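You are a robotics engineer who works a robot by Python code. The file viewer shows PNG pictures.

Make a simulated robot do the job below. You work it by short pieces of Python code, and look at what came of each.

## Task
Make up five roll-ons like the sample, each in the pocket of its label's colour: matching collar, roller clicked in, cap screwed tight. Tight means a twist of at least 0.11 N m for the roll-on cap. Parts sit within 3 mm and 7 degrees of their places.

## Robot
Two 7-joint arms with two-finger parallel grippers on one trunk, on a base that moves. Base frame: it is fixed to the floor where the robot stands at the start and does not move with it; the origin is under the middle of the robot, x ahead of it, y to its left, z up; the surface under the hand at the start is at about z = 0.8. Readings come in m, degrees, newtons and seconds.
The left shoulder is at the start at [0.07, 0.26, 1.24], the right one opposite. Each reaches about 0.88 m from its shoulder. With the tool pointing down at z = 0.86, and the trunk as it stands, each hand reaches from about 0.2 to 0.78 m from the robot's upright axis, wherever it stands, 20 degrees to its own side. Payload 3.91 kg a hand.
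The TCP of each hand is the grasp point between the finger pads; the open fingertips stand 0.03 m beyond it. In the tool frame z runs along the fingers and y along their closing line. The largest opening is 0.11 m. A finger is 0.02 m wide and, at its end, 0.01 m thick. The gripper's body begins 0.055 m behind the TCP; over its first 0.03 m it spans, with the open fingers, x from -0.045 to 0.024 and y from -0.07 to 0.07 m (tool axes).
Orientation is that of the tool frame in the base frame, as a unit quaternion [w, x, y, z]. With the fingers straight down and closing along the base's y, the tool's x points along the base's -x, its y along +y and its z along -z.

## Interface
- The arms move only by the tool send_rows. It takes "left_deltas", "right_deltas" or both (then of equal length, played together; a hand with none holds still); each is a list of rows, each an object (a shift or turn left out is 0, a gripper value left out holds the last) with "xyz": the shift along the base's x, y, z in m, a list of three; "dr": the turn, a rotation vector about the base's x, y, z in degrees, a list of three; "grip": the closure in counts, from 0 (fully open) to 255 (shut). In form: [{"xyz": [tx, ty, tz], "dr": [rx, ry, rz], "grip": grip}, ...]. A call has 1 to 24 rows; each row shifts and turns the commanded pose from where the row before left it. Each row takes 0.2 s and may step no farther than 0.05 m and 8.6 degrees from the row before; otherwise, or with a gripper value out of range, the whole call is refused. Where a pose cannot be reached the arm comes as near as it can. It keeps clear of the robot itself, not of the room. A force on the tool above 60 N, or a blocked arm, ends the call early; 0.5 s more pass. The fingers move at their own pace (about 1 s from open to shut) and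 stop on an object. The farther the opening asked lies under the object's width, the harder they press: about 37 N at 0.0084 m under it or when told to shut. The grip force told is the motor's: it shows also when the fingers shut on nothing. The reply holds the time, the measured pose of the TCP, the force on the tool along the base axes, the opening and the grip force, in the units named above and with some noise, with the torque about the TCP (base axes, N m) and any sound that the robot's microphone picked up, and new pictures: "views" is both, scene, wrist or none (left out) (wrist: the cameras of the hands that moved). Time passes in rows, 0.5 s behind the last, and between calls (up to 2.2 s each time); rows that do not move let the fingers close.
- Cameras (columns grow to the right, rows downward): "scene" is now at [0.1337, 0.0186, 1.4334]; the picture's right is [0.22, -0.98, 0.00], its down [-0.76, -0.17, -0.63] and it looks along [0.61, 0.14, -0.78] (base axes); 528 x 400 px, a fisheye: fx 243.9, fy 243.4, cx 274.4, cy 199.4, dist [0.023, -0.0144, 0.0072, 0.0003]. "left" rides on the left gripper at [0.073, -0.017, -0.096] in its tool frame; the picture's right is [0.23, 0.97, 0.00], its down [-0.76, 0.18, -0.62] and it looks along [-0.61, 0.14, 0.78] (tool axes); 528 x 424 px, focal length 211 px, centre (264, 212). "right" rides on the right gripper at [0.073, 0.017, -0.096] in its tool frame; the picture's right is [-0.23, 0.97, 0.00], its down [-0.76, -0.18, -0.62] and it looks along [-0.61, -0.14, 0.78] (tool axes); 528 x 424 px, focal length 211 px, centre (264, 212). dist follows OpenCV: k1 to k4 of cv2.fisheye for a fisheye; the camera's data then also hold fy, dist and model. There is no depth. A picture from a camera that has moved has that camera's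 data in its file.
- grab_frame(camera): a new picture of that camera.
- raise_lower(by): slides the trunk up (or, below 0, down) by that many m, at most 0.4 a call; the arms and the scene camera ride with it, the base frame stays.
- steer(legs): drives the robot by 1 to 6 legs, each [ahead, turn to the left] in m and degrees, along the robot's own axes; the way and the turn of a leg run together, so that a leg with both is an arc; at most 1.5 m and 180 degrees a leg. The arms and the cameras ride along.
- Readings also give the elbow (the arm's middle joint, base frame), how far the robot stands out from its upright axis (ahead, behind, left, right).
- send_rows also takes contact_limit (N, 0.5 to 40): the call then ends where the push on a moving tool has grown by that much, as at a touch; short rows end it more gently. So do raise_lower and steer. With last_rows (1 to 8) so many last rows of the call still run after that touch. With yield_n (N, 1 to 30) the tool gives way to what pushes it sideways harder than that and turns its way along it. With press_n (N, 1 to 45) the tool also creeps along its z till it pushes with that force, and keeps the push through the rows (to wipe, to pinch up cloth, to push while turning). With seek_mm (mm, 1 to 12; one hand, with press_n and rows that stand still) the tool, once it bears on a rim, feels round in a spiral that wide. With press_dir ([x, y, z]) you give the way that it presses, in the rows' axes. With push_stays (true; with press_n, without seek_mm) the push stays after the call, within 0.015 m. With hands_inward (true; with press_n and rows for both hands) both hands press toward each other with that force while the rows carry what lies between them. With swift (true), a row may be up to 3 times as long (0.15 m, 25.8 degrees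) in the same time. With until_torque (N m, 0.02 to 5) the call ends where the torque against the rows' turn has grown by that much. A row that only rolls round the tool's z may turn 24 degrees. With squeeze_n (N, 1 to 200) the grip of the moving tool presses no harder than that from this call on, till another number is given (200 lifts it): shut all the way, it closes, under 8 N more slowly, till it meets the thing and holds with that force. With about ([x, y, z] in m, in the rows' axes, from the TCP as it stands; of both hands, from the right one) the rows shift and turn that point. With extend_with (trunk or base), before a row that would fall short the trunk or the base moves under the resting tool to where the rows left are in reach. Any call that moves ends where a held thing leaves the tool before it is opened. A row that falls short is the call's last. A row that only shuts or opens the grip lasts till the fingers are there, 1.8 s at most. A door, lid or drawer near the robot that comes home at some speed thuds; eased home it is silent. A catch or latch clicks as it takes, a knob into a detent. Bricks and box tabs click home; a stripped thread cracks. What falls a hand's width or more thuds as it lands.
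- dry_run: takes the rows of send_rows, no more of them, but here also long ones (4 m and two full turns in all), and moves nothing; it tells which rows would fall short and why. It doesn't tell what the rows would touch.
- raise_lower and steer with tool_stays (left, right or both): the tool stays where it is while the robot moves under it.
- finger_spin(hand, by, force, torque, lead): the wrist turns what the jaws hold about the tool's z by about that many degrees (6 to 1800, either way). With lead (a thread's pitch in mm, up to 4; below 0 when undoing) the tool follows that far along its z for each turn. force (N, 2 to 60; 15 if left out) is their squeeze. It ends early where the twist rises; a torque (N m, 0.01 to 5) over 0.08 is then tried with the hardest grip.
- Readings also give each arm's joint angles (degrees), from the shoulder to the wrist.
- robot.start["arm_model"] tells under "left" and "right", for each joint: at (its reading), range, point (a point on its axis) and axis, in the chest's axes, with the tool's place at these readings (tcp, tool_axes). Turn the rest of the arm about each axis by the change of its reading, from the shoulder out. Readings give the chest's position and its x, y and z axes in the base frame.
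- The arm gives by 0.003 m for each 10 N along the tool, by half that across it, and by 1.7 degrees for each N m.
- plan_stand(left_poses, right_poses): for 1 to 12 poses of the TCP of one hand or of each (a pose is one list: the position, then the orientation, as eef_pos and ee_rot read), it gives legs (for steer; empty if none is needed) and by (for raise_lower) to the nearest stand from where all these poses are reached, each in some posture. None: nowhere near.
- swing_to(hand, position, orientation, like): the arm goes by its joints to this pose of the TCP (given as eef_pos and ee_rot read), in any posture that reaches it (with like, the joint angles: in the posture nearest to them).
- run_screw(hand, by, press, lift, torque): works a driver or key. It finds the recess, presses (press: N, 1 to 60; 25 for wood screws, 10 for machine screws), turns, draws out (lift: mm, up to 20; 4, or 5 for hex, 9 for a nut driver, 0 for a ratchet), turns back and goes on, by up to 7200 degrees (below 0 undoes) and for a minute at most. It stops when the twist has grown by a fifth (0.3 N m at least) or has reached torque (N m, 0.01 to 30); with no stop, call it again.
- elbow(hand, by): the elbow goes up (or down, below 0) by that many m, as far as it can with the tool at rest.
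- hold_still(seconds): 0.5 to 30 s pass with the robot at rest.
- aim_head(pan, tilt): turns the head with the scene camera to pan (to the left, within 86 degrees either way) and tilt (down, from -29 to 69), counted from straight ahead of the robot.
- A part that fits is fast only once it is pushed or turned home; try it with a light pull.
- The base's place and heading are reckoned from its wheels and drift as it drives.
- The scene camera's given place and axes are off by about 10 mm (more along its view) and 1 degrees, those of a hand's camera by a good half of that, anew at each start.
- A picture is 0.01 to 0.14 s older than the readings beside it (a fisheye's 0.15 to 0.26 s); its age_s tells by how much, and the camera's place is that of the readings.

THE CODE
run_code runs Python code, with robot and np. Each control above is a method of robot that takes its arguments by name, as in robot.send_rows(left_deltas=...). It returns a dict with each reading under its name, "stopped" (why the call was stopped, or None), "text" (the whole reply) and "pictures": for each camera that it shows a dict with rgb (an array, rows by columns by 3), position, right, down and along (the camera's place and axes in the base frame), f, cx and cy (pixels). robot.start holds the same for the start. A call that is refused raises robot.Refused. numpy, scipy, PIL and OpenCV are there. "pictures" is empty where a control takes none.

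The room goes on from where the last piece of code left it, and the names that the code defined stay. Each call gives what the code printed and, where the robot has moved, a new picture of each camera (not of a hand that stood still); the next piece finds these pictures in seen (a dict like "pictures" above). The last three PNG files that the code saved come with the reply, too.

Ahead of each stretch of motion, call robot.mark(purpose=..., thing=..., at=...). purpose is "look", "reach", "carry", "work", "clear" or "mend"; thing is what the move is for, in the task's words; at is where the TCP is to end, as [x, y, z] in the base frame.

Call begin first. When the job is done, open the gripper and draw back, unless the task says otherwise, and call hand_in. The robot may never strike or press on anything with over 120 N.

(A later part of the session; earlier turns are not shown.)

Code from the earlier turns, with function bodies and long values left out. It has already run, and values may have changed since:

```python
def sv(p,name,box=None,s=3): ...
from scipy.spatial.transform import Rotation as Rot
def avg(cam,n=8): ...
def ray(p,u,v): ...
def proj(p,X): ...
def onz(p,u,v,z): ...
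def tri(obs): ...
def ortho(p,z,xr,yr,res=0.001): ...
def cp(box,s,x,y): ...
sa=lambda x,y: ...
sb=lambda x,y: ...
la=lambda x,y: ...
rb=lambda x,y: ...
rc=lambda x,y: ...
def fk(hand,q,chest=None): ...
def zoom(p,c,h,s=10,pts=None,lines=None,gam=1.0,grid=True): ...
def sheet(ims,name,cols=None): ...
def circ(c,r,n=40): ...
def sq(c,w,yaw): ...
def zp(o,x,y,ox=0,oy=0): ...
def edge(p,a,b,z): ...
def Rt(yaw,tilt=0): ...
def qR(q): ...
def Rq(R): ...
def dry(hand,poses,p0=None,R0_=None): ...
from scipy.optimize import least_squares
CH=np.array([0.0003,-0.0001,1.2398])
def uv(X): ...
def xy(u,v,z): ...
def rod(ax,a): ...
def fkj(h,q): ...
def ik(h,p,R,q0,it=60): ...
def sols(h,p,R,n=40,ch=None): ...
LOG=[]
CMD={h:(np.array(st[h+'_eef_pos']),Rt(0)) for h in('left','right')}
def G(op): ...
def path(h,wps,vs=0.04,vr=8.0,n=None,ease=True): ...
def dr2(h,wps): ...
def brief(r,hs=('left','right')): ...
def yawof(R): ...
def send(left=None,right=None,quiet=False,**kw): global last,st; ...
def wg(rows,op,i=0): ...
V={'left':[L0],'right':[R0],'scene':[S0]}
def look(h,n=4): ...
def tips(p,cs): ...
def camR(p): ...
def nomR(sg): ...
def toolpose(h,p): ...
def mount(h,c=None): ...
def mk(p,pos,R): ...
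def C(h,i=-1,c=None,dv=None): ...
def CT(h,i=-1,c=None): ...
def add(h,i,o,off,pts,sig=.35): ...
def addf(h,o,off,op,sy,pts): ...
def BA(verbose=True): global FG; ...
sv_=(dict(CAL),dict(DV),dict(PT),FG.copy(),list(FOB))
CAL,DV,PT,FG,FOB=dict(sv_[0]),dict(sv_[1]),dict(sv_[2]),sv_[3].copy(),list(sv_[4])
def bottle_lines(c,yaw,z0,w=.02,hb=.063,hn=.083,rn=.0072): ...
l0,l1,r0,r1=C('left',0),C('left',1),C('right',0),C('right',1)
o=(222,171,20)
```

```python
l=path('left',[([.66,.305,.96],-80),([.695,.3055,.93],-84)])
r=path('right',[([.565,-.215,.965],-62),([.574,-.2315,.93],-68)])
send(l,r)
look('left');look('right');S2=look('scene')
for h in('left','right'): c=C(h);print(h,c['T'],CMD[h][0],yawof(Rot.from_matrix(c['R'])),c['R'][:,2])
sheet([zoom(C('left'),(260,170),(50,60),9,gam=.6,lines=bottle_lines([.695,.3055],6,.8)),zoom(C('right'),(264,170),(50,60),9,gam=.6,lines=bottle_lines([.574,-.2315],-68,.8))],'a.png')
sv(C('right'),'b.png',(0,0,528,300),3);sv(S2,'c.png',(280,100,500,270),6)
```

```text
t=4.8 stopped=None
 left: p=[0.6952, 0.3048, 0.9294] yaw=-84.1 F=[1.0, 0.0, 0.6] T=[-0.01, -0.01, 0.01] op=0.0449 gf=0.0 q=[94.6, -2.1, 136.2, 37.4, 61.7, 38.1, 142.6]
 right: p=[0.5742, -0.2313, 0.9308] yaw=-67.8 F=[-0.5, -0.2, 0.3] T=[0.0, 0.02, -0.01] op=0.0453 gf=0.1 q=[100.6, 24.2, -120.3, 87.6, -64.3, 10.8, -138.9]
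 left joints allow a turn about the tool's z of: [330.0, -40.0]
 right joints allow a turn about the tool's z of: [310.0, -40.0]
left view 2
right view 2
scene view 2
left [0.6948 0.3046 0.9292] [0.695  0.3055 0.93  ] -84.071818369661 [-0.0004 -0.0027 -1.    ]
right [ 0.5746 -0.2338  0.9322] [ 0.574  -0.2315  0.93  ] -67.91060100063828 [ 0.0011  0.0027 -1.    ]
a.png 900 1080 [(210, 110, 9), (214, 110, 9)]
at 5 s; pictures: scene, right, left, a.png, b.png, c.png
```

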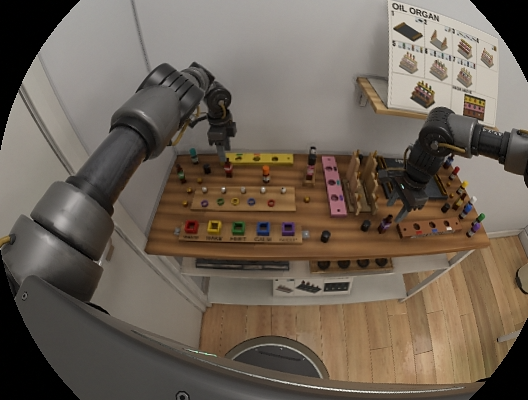

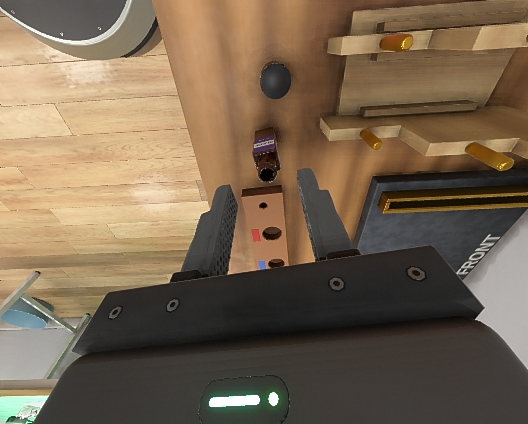

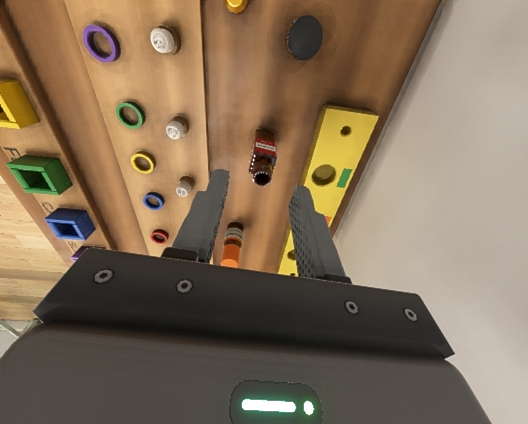

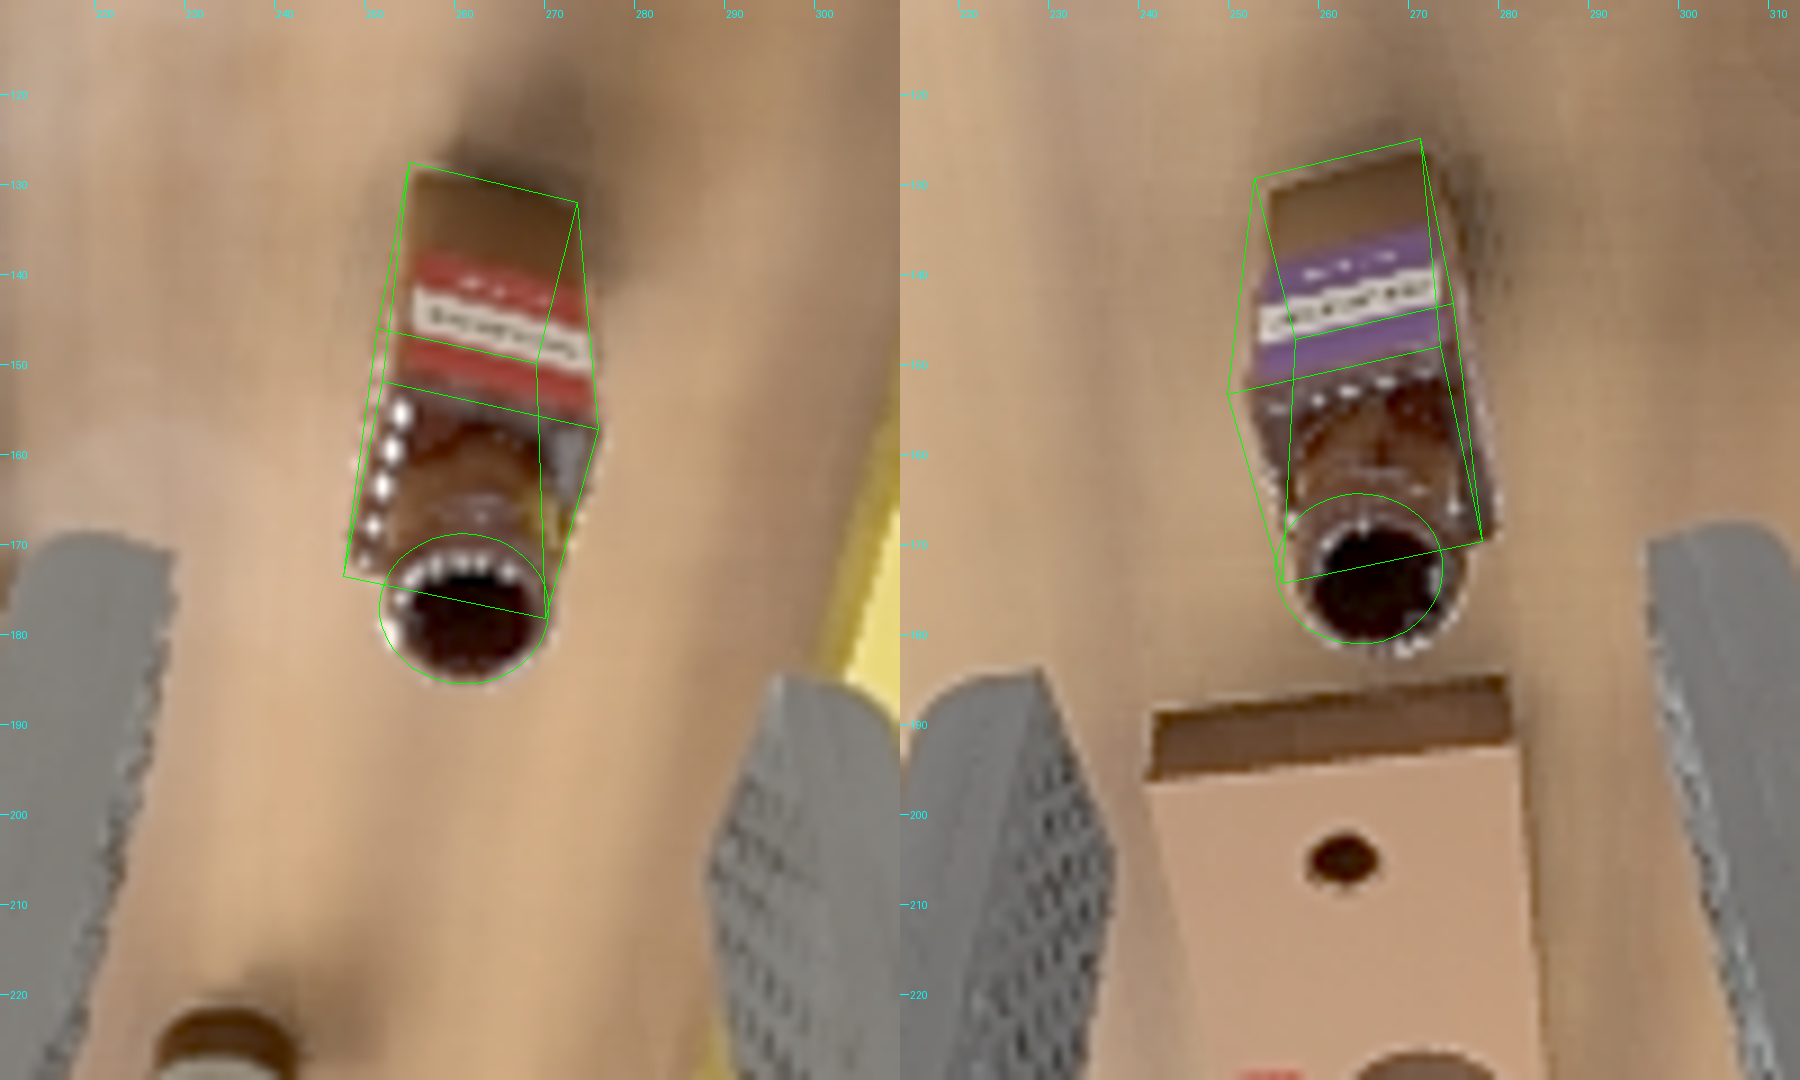

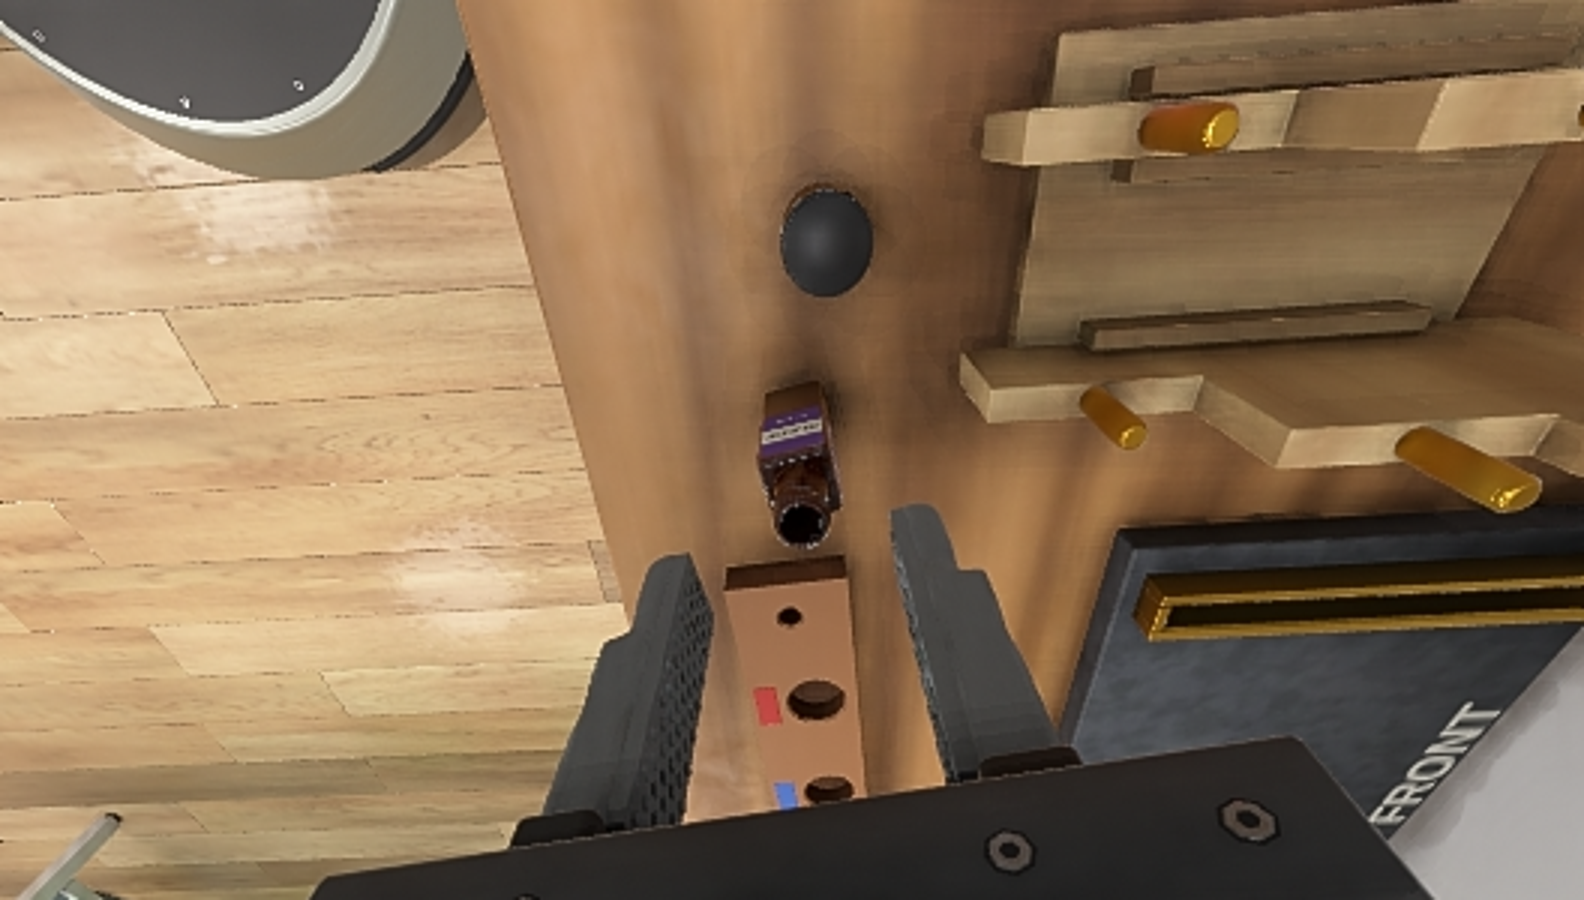

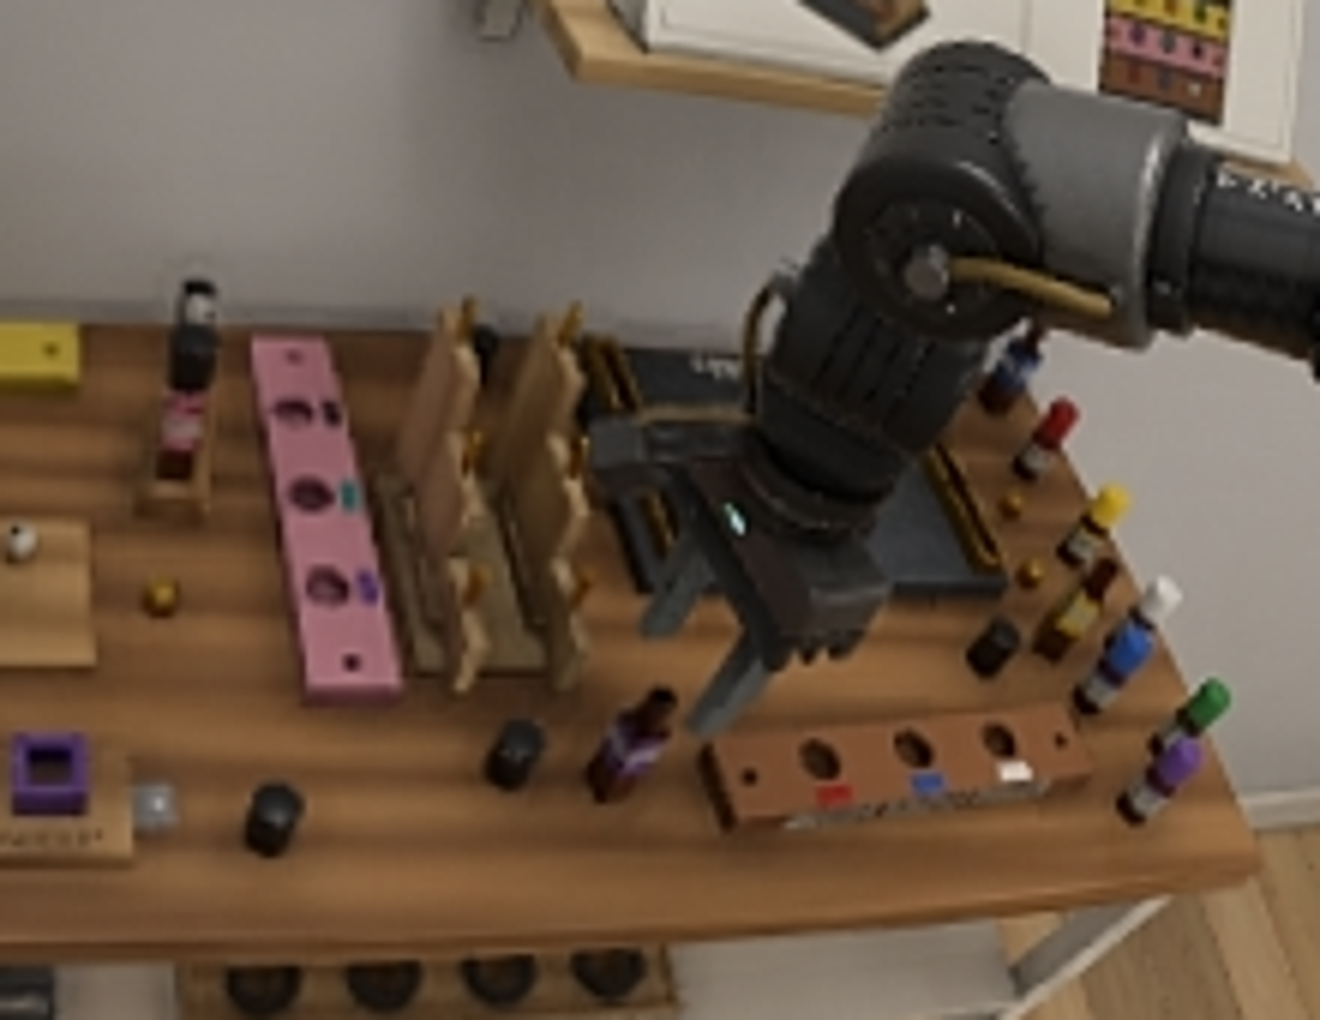

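```python
for h in('left','right'):
    for i,s in enumerate([robot.start]+LOG):
        T,R=toolpose(h,V[h][i]);pf,Rf,_,_=fkj(h,s[h+'_joint angles'])
        print(h,i,'cam',T,R[:2,2],'read',np.array(s[h+'_eef_pos']),qR(s[h+'_ee_rot']).as_matrix()[:2,2],'fk',pf+CH,Rf[:2,2])
sheet([zoom(C('left',2),(135,55),(65,45),7),zoom(C('left',2),(160,165),(50,70),7),zoom(C('left',2),(335,140),(50,60),7),zoom(C('left',2),(45,160),(50,80),6)],'a.png',2)
```

```text
left 0 cam [0.4623 0.4327 1.0655] [-0.0005  0.0012] read [0.462  0.4325 1.0651] [0.    0.002] fk [0.4623 0.4322 1.0657] [ 0.0003 -0.0004]
left 1 cam [0.559  0.3002 1.0006] [0.003  0.0033] read [0.5601 0.2998 1.    ] [0.0049 0.004 ] fk [0.5601 0.2998 1.0006] [0.0036 0.0037]
left 2 cam [0.6948 0.3046 0.9292] [-0.0004 -0.0027] read [0.6952 0.3048 0.9294] [0. 0.] fk [0.695  0.3055 0.9301] [ 0.0018 -0.0009]
right 0 cam [ 0.4563 -0.0189  1.1264] [0.0008 0.002 ] read [ 0.4555 -0.02    1.1267] [0. 0.] fk [ 0.4564 -0.0191  1.1267] [ 0.0005 -0.0001]
right 1 cam [ 0.5204 -0.1209  1.032 ] [-0.003   0.0005] read [ 0.5216 -0.1199  1.0315] [-0.0032  0.0031] fk [ 0.5215 -0.1203  1.0308] [-0.0027  0.0005]
right 2 cam [ 0.5746 -0.2338  0.9322] [0.0011 0.0027] read [ 0.5742 -0.2313  0.9308] [0.0022 0.0033] fk [ 0.574  -0.2318  0.9314] [-0.0001  0.0036]
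a.png 910 980 [(70, 10, 7), (110, 95, 7), (285, 80, 7), (-5, 80, 6)]
at 5 s; pictures: a.png
```

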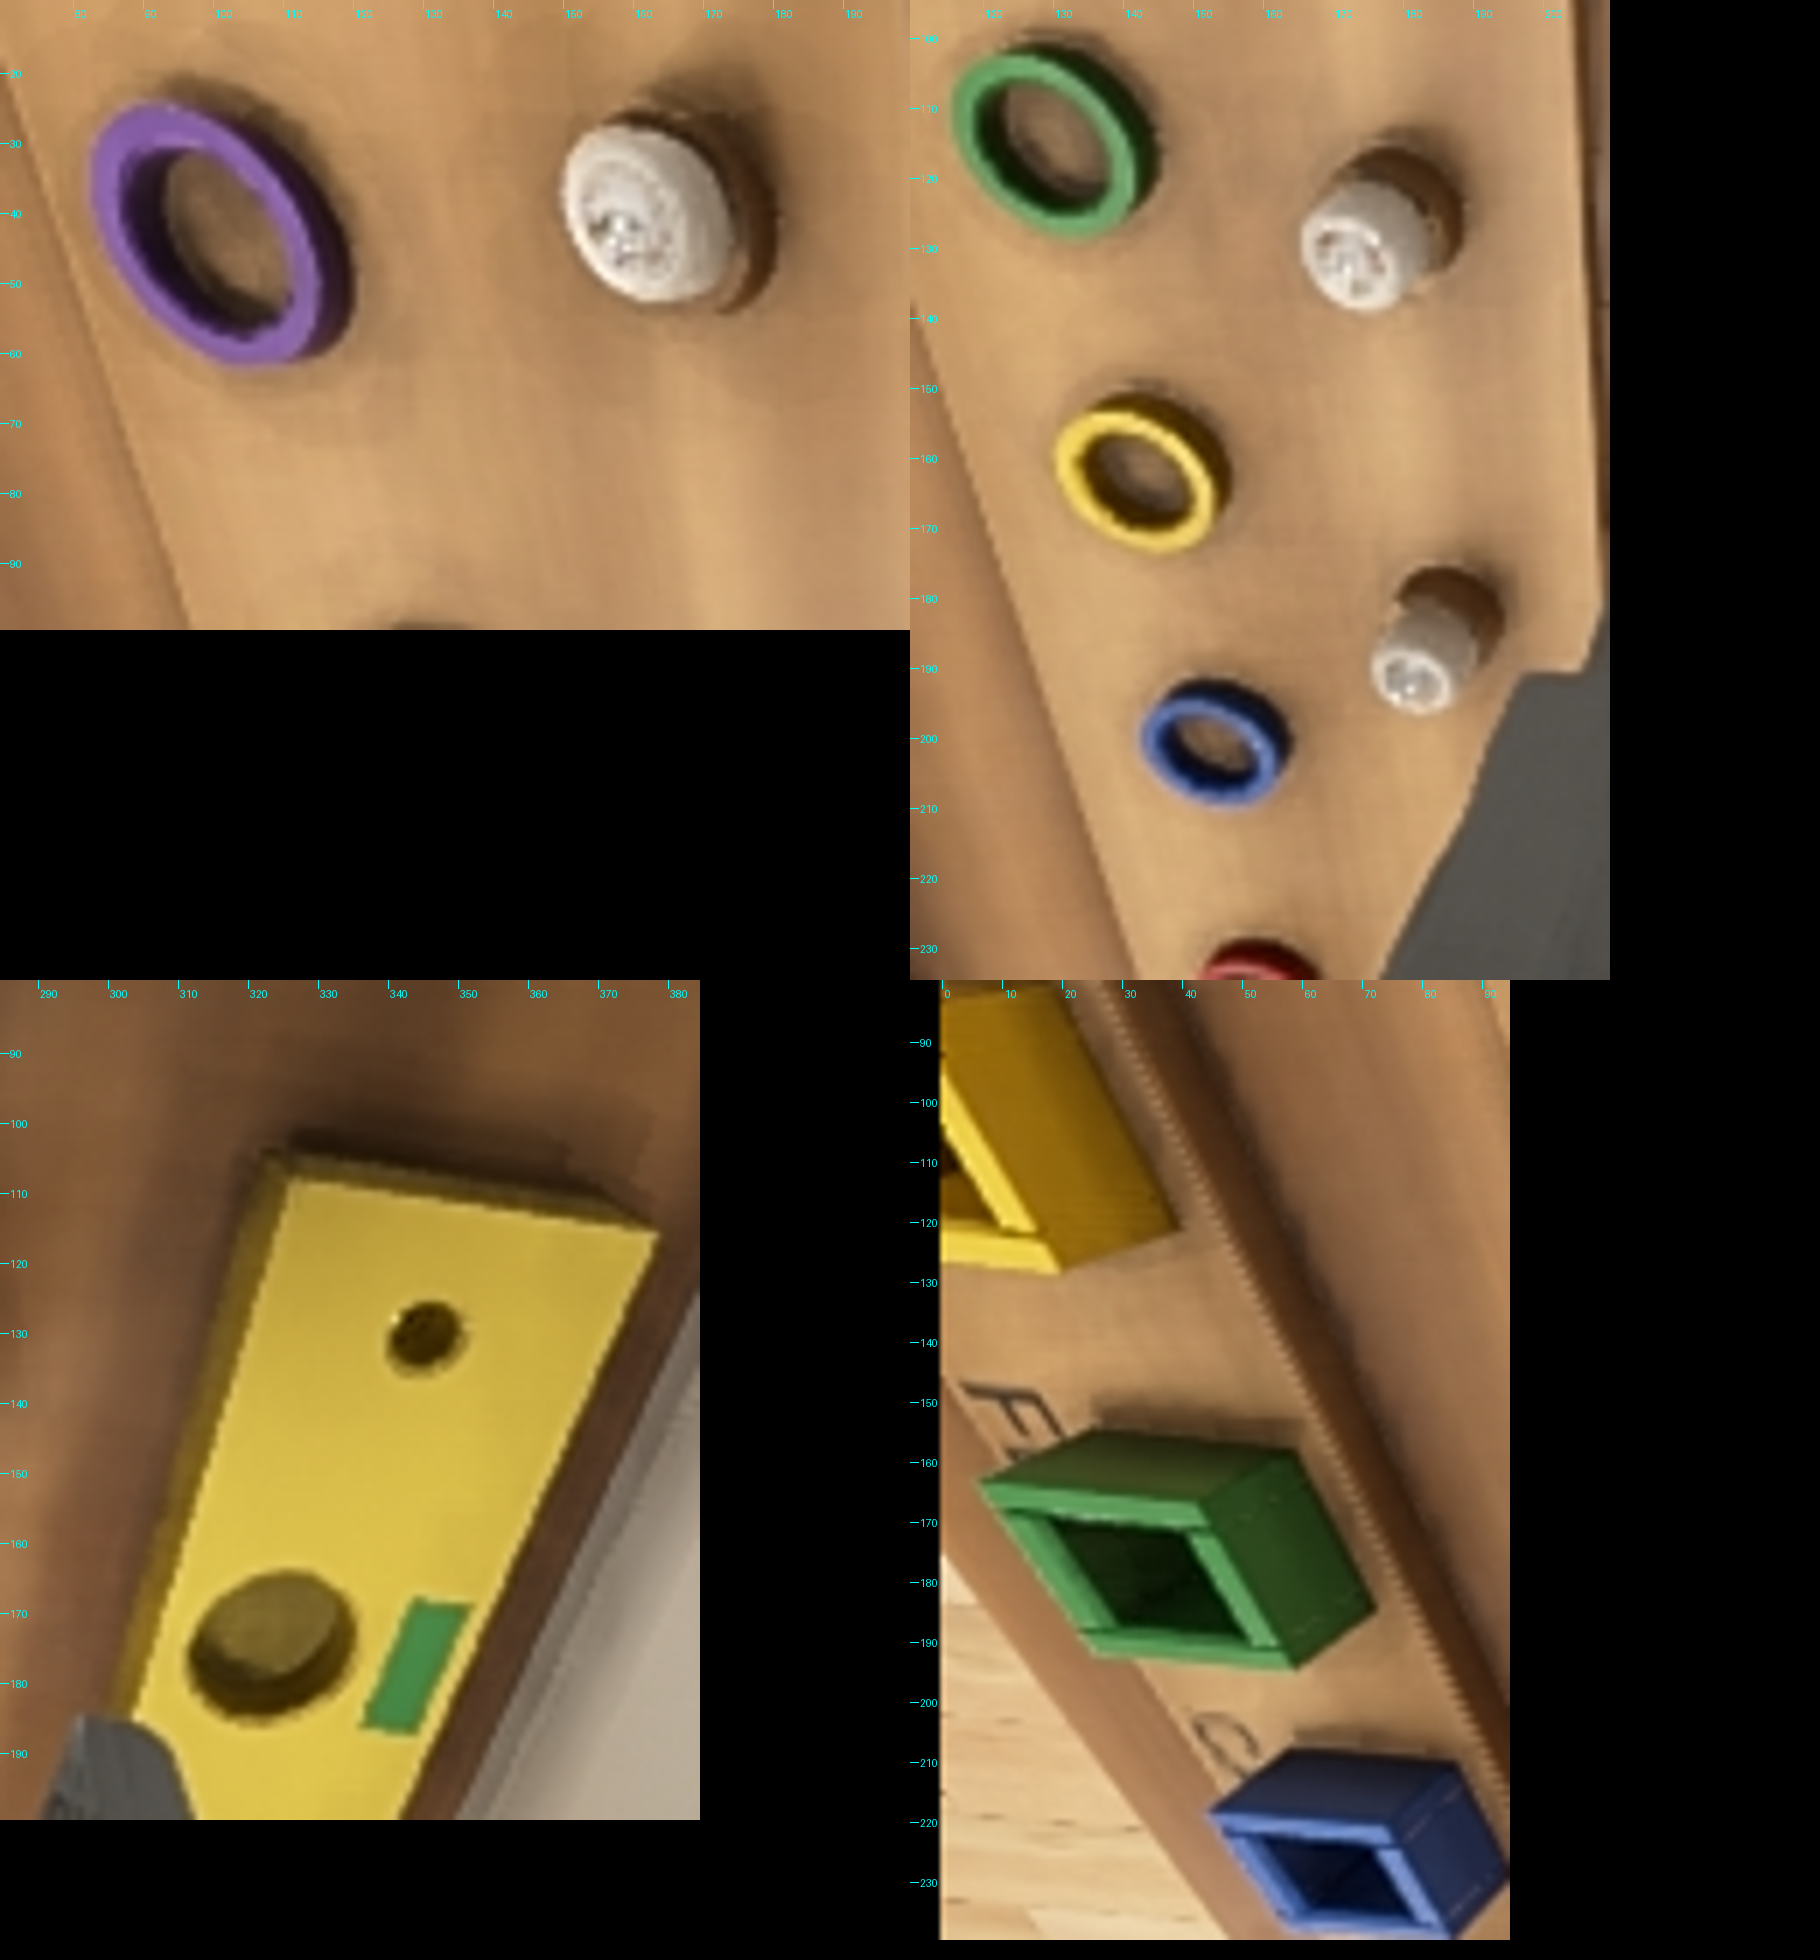

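```python
def spose(h,s):
    pf,Rf,_,_=fkj(h,s[h+'_joint angles']);A=np.array(s['chest axes']).T;A=Rot.from_matrix(A).as_matrix()
    return np.array(s['chest position'])+A@pf,A@Rf
camtool=toolpose
def blend(h,p,s):
    T1,R1=camtool(h,p);T2,R2=spose(h,s);T3,R3=np.array(s[h+'_eef_pos']),qR(s[h+'_ee_rot']).as_matrix()
    w=[.2,.6,.2]
    p['T0']=np.average([T1,T2,T3],0,w);p['R0']=Rot.from_matrix([R1,R2,R3]).mean(w).as_matrix()
for h in('left','right'):
    for i,s in enumerate([robot.start]+LOG): blend(h,V[h][i],s)
def toolpose(h,p): return p['T0'],p['R0']
def look(h,n=4):
    p=avg(h,n); p['st']={k:v for k,v in last.items() if k!='pictures'}
    if h!='scene': blend(h,p,last)
    V[h].append(p)
    if h!='scene': print(h,'view',len(V[h])-1,'T',p['T0'],'cmd',CMD[h][0],'yaw %.1f'%yawof(Rot.from_matrix(p['R0'])),p['R0'][:2,2])
    return p
DV.clear()
add('left',2,(70,10,7),(0,0),dict(cpurple=(222,234)))
add('left',2,(110,95,7),(910,0),dict(cgreen=(1055,141),cyellow=(1143,473),cblue=(1216,743)))
add('left',2,(285,80,7),(0,980),dict(yh=(427,1339),ygreen=(417,1666),yBL=(660,1233),yFL=(291,1180)))
add('left',2,(-5,80,6),(910,980),dict(pyBR=(1061,1275),pgFR=(1094,1655),pgBR=(1297,1671)),.5)
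add('left',2,(210,110,9),(0,0),dict(mred=(466,616)),.6);add('left',1,(296,162,16),(0,832),dict(mred=(852,1528)),.6);add('left',0,(154,200,16),(704,0),dict(mred=(945,566)),.6)
add('right',2,(214,110,9),(900,0),dict(mpur=(1376,576)),.6);add('right',1,(222,171,20),(0,0),dict(mpur=(410,853)),.6)
BA()
sheet([zoom(C('left'),(260,160),(30,40),12,gam=.6,lines=bottle_lines(PT['mred'],5,.8,.0195,.062,.0825)),zoom(C('right'),(264,160),(30,40),12,gam=.6,lines=bottle_lines(PT['mpur'],-68,.8,.0195,.062,.0825))],'a.png')
```

```text
left [ 6.1   1.56 -0.72] [ 0.2  -0.07  0.09] sd [0.55 0.38 1.81] [0.11 0.13 0.1 ]
right [ 5.81  0.52 -1.17] [-0.18 -0.31  0.09] sd [0.61 0.35 1.81] [0.1  0.15 0.1 ]
finger [0.0097 0.0303 0.0008] rms 0.35750170855927227 0.6753635953837716
('left', 0) [-0.04  0.01  0.11] [0.   0.   0.02]
('left', 1) [ 0.08 -0.05 -0.1 ] [-0.   -0.01 -0.03]
('left', 2) [-0.08  0.04 -0.09] [-0.   -0.01 -0.02]
('right', 0) [ 0.06 -0.13  0.08] [-0.03 -0.03 -0.01]
('right', 1) [-0.01  0.15 -0.01] [0.03 0.   0.01]
('right', 2) [-0.01 -0.03  0.01] [-0.  0.  0.]
bdBR [0.5413 0.0237 0.8086] [ 0.5337 -0.094 ]
brk [ 0.5306 -0.0013  0.8005] [ 0.5177 -0.1161]
cblue [0.5904 0.1929 0.8124] [0.6181 0.0605]
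cgreen [0.5683 0.2913 0.8124] [0.6179 0.1614]
cpurple [0.5492 0.3408 0.8123] [0.6099 0.2138]
cyellow [0.5789 0.2438 0.8128] [0.618  0.1127]
kBR [ 0.8642 -0.0557  0.8198] [ 0.8317 -0.2414]
kFR [ 0.602  -0.1124  0.8181] [ 0.5634 -0.2401]
kb1 [ 0.6588 -0.0681  0.8193] [ 0.6284 -0.2091]
kb2 [ 0.7253 -0.0535  0.8186] [ 0.6965 -0.2092]
kb3 [ 0.7898 -0.0393  0.8206] [ 0.7626 -0.2093]
kblk [ 0.7985 -0.0617  0.8178] [ 0.7662 -0.2331]
kh1 [ 0.6133 -0.0844  0.8179] [ 0.5804 -0.2152]
kh2 [ 0.8399 -0.0346  0.8208] [ 0.8125 -0.2156]
kpur [ 0.6688 -0.0916  0.8132] [ 0.6331 -0.2341]
kteal [ 0.7336 -0.0762  0.8163] [ 0.6997 -0.2332]
mpur [ 0.575  -0.2299  0.8829] [ 0.5116 -0.3489]
mred [0.6957 0.3053 0.8822] [0.7453 0.1475]
pbBR [0.5152 0.1161 0.8335] [0.5281 0.0018]
pbFR [0.4812 0.1099 0.834 ] [0.4936 0.0031]
pgBR [0.4999 0.186  0.8333] [0.5283 0.0734]
pgFR [0.4663 0.1792 0.8335] [0.494 0.074]
prBR [0.4704 0.3268 0.8318] [0.53   0.2172]
prFR [0.4359 0.3193 0.8318] [0.4946 0.2174]
pyBR [0.4851 0.2563 0.834 ] [0.5291 0.1452]
pyFR [0.4511 0.2481 0.8321] [0.4941 0.1446]
trBL [0.6153 0.4015 0.8079] [0.6876 0.2588]
trBR [0.6862 0.0697 0.8077] [ 0.6851 -0.0805]
trFL [0.5183 0.3807 0.8063] [0.5885 0.2595]
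trFR [0.59   0.0489 0.8064] [ 0.5866 -0.08  ]
yBL [0.7886 0.3676 0.8177] [0.8494 0.1882]
yFL [0.7397 0.3572 0.8167] [0.7994 0.1887]
ygreen [0.7948 0.3    0.816 ] [0.8409 0.1209]
yh [0.7679 0.3453 0.8158] [0.8244 0.1709]
a.png 720 960 [(230, 120, 12), (234, 120, 12)]
at 5 s; pictures: a.png
```

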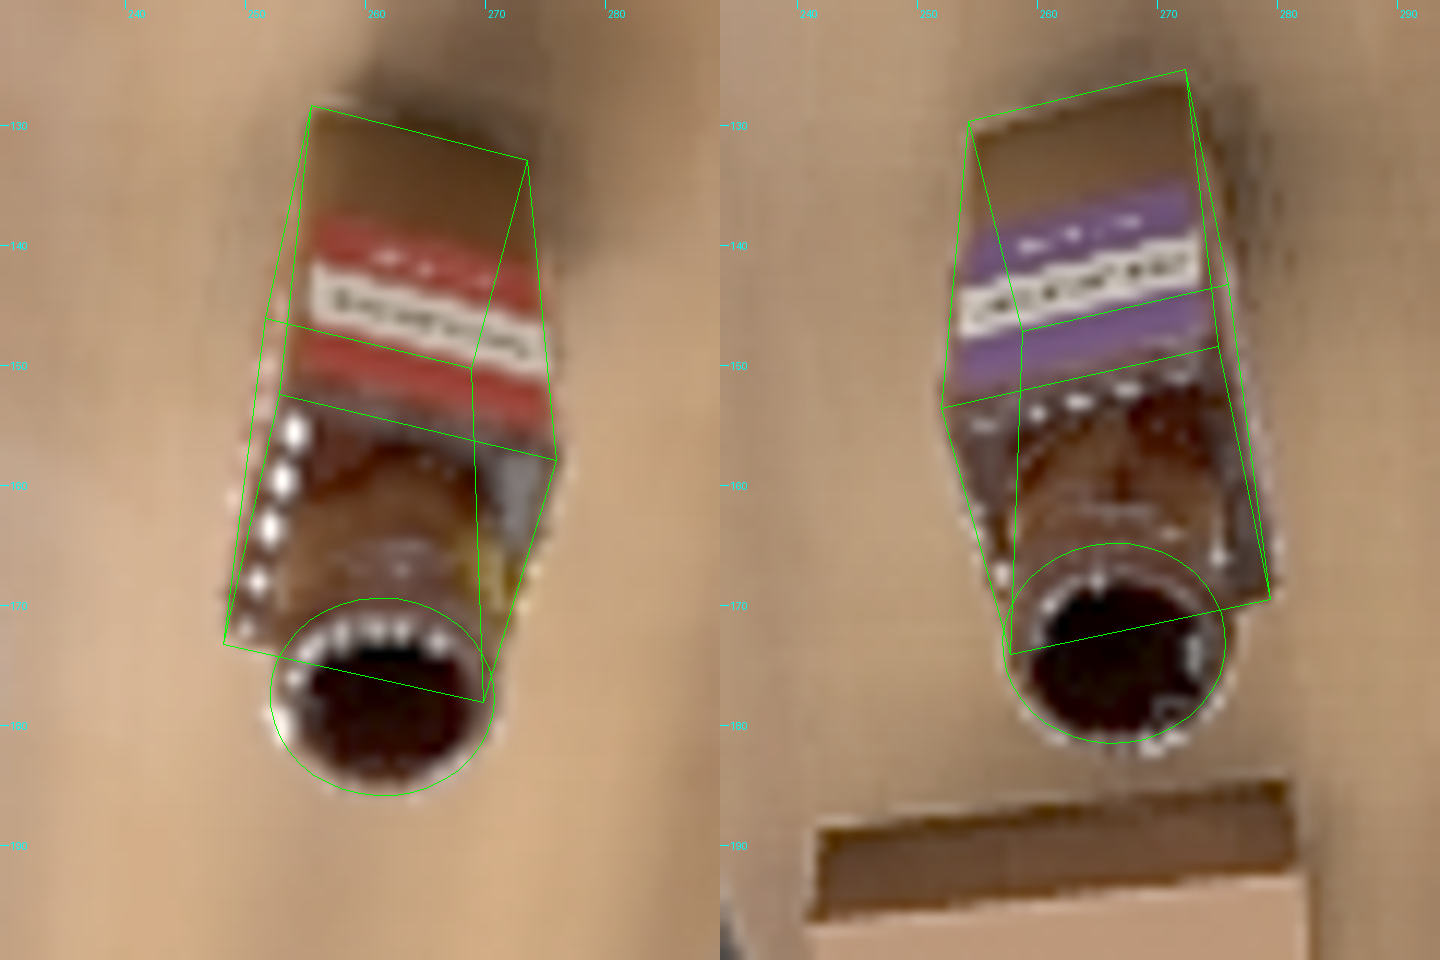

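```python
robot.mark(purpose='reach',thing='red bottle (left hand) and purple bottle (right hand)',at=[.6957,.3054,.87])
l=path('left',[([.6957,.3054,.87],-84.5)],vs=.03);r=path('right',[([.575,-.2299,.8695],-68)],vs=.03)
l[0]['grip']=G(.034);r[0]['grip']=G(.034)
send(l+[{'grip':255}],r+[{'grip':255}],squeeze_n=25)
look('left');look('right')
def held(h,i=-1): 
    c=C(h,i);return c
sheet([zoom(C('left'),(260,200),(45,60),9,gam=.6,lines=bottle_lines(PT['mred'],5.5,.8,.0195,.062,.0825)),zoom(C('right'),(264,200),(45,60),9,gam=.6,lines=bottle_lines(PT['mpur'],-68,.8,.0195,.062,.0825))],'a.png')
```

```text
t=7.6 stopped=None
 left: p=[0.6953, 0.3065, 0.8701] yaw=-84.6 F=[-1.3, -0.4, 0.1] T=[-0.02, -0.02, -0.01] op=0.0202 gf=20.3 q=[87.2, 1.1, 142.1, 29.0, 55.7, 41.8, 140.6]
 right: p=[0.576, -0.2312, 0.8715] yaw=-67.8 F=[-0.6, 0.8, 0.6] T=[0.0, 0.03, 0.02] op=0.0199 gf=21.6 q=[93.9, 22.5, -122.0, 82.6, -60.0, 7.5, -141.1]
 left joints allow a turn about the tool's z of: [320.0, -40.0]
 right joints allow a turn about the tool's z of: [320.0, -40.0]
left view 3 T [0.6952 0.306  0.8709] cmd [0.6957 0.3054 0.87  ] yaw -84.6 [-0.0043 -0.0018]
right view 3 T [ 0.5758 -0.2314  0.8708] cmd [ 0.575  -0.2299  0.8695] yaw -67.8 [-0.0012  0.0036]
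a.png 810 1080 [(215, 140, 9), (219, 140, 9)]
at 8 s; pictures: scene, right, left, a.png
```

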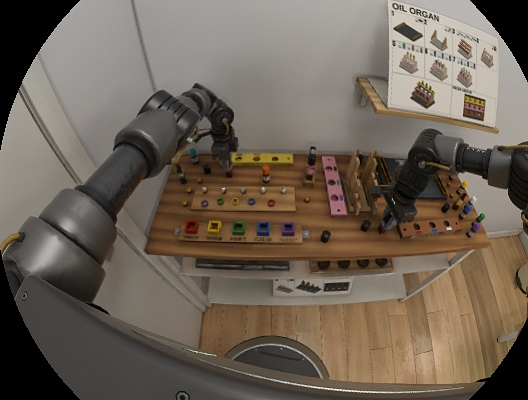

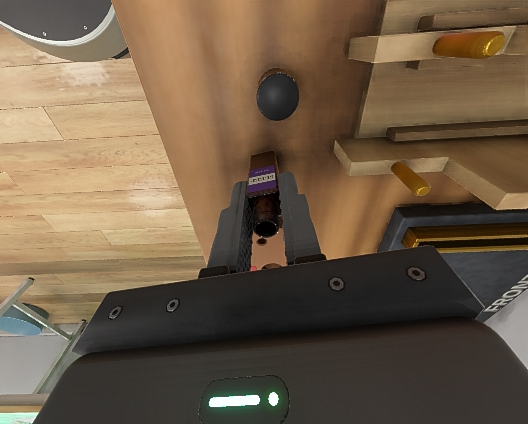

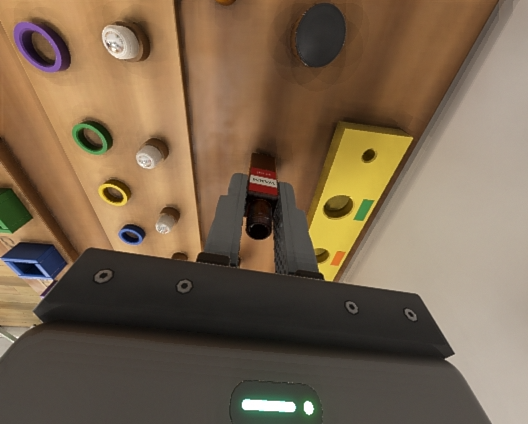

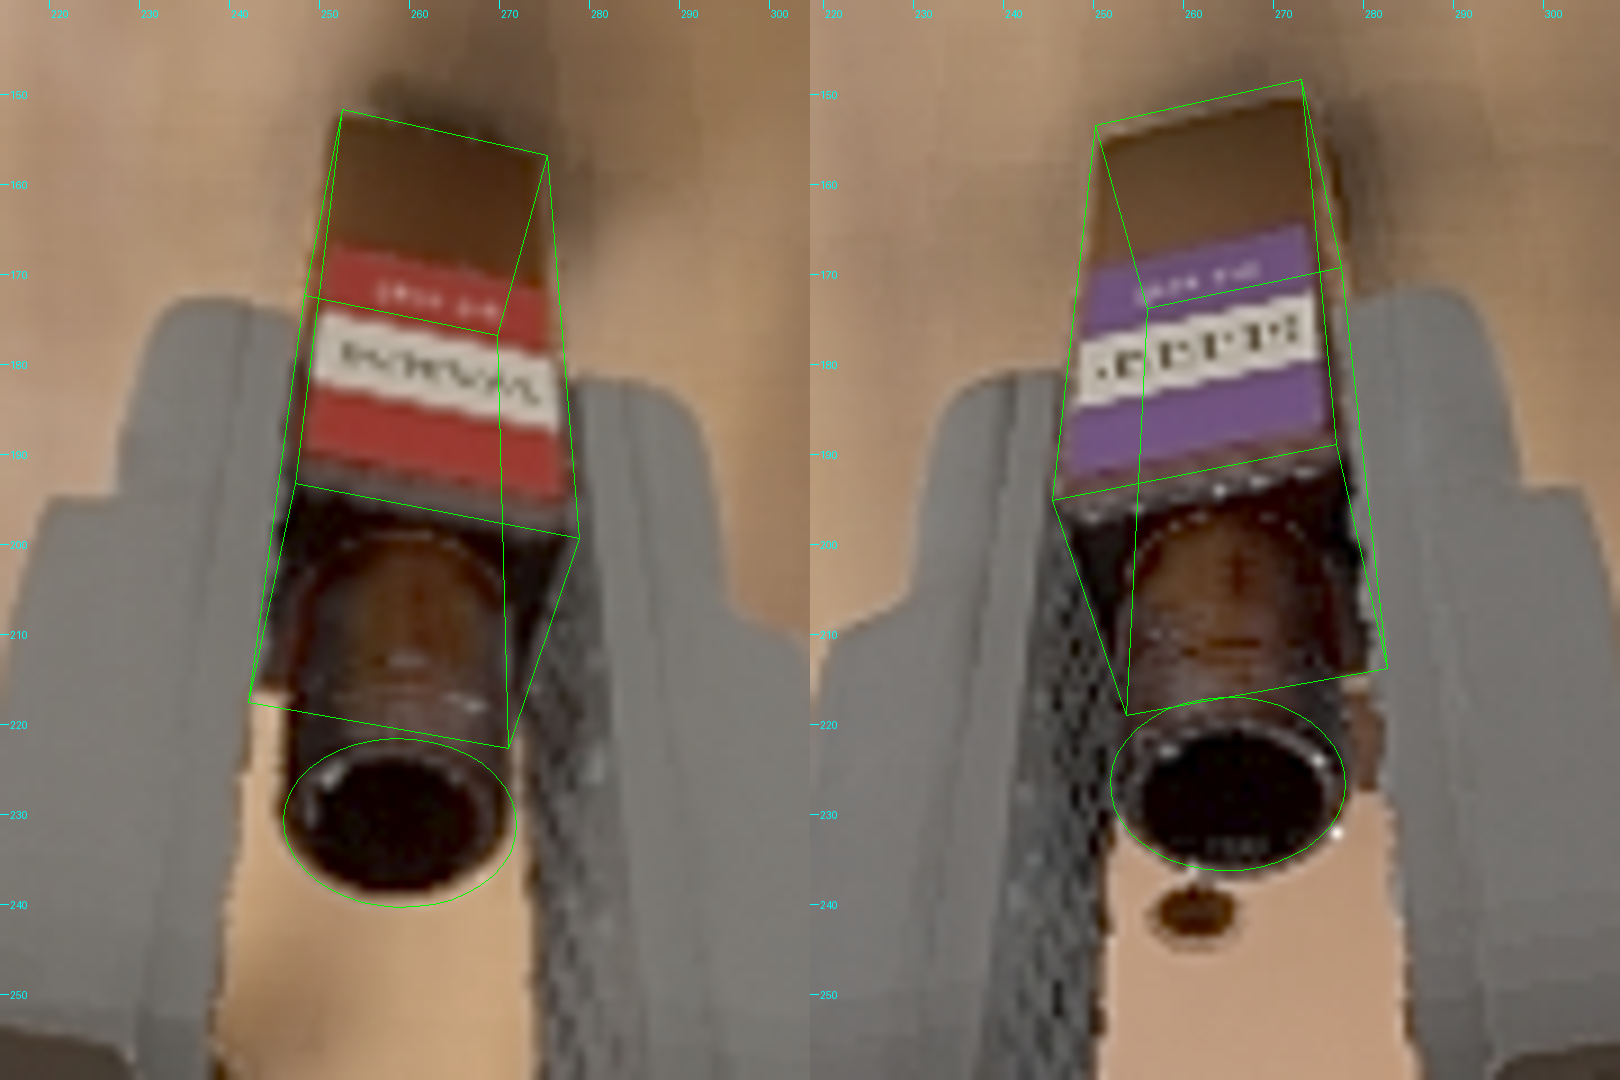

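```python
def intool(h,px,zt):
    c=CT(h);d=ray(c,*px);return c['position']+d*(zt-c['position'][2])/d[2]
for h,o,off,m,a,b in[('left',(215,140,9),0,(396,812),(337,115),(545,158)),('right',(219,140,9),810,(1233,790),(1097,141),(1300,98))]:
    T=C(h)['T'];print(h,intool(h,zp(o,*m,off),T[2]-.8825),intool(h,zp(o,*a,off),T[2]-.8),intool(h,zp(o,*b,off),T[2]-.8))
PK={k:xy(.5115-.0005*i,.2345-.0715*i,.833) for i,k in enumerate(['red','yellow','green','blue','purple'])}
def pklines(ks=None,wo=.035,wi=.023):
    L=[]
    for k in ks or PK: L+=[sq(PK[k],wo,12.4),sq(PK[k],wi,12.4)]
    return L
sheet([zoom(C('left',1),(185,60),(45,65),7,lines=pklines()),zoom(C('left',1),(165,185),(45,60),7,lines=pklines()),zoom(C('right',0),(335,112),(45,35),9,lines=pklines()),zoom(C('left',0),(170,85),(55,35),8,lines=pklines())],'a.png',2)
def dboth(lw,rw):
    a={}
    for h,wps in(('left',lw),('right',rw)):
        if not wps: continue
        p,R=CMD[h];rows=[]
        for pp,RR in wps:
            RR=Rt(RR) if np.isscalar(RR) else RR
            rows.append(dict(xyz=list(map(float,np.array(pp)-p)),dr=list(map(float,np.degrees((RR*R.inv()).as_rotvec())))));p=np.array(pp);R=RR
        a[h+'_deltas']=rows
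    return robot.dry_run(**a)['text']
up=lambda p,z:np.array([p[0],p[1],z])
print(PK)
print(dboth([([.69,.306,.93],-84),(up(PK['red'],.925),-77.6),(up(PK['red'],.88),-77.6)],[([.572,-.225,.935],-68),(up(PK['purple'],.925),-77.6),(up(PK['purple'],.88),-77.6)]))
```

```text
left [ 0.0004 -0.0002 -0.0116] [ 0.0085 -0.0095  0.0709] [0.0088 0.0103 0.0709]
right [ 0.0014  0.0002 -0.0117] [ 0.0097 -0.0101  0.0708] [0.0094 0.0092 0.0708]
a.png 880 910 [(140, -5, 7), (120, 125, 7), (290, 77, 9), (115, 50, 8)]
{'red': array([0.4486, 0.3397, 0.833 ]), 'yellow': array([0.4636, 0.2697, 0.833 ]), 'green': array([0.4786, 0.1998, 0.833 ]), 'blue': array([0.4936, 0.1299, 0.833 ]), 'purple': array([0.5086, 0.06  , 0.833 ])}
every row is in reach
at 8 s; pictures: scene, a.png
```

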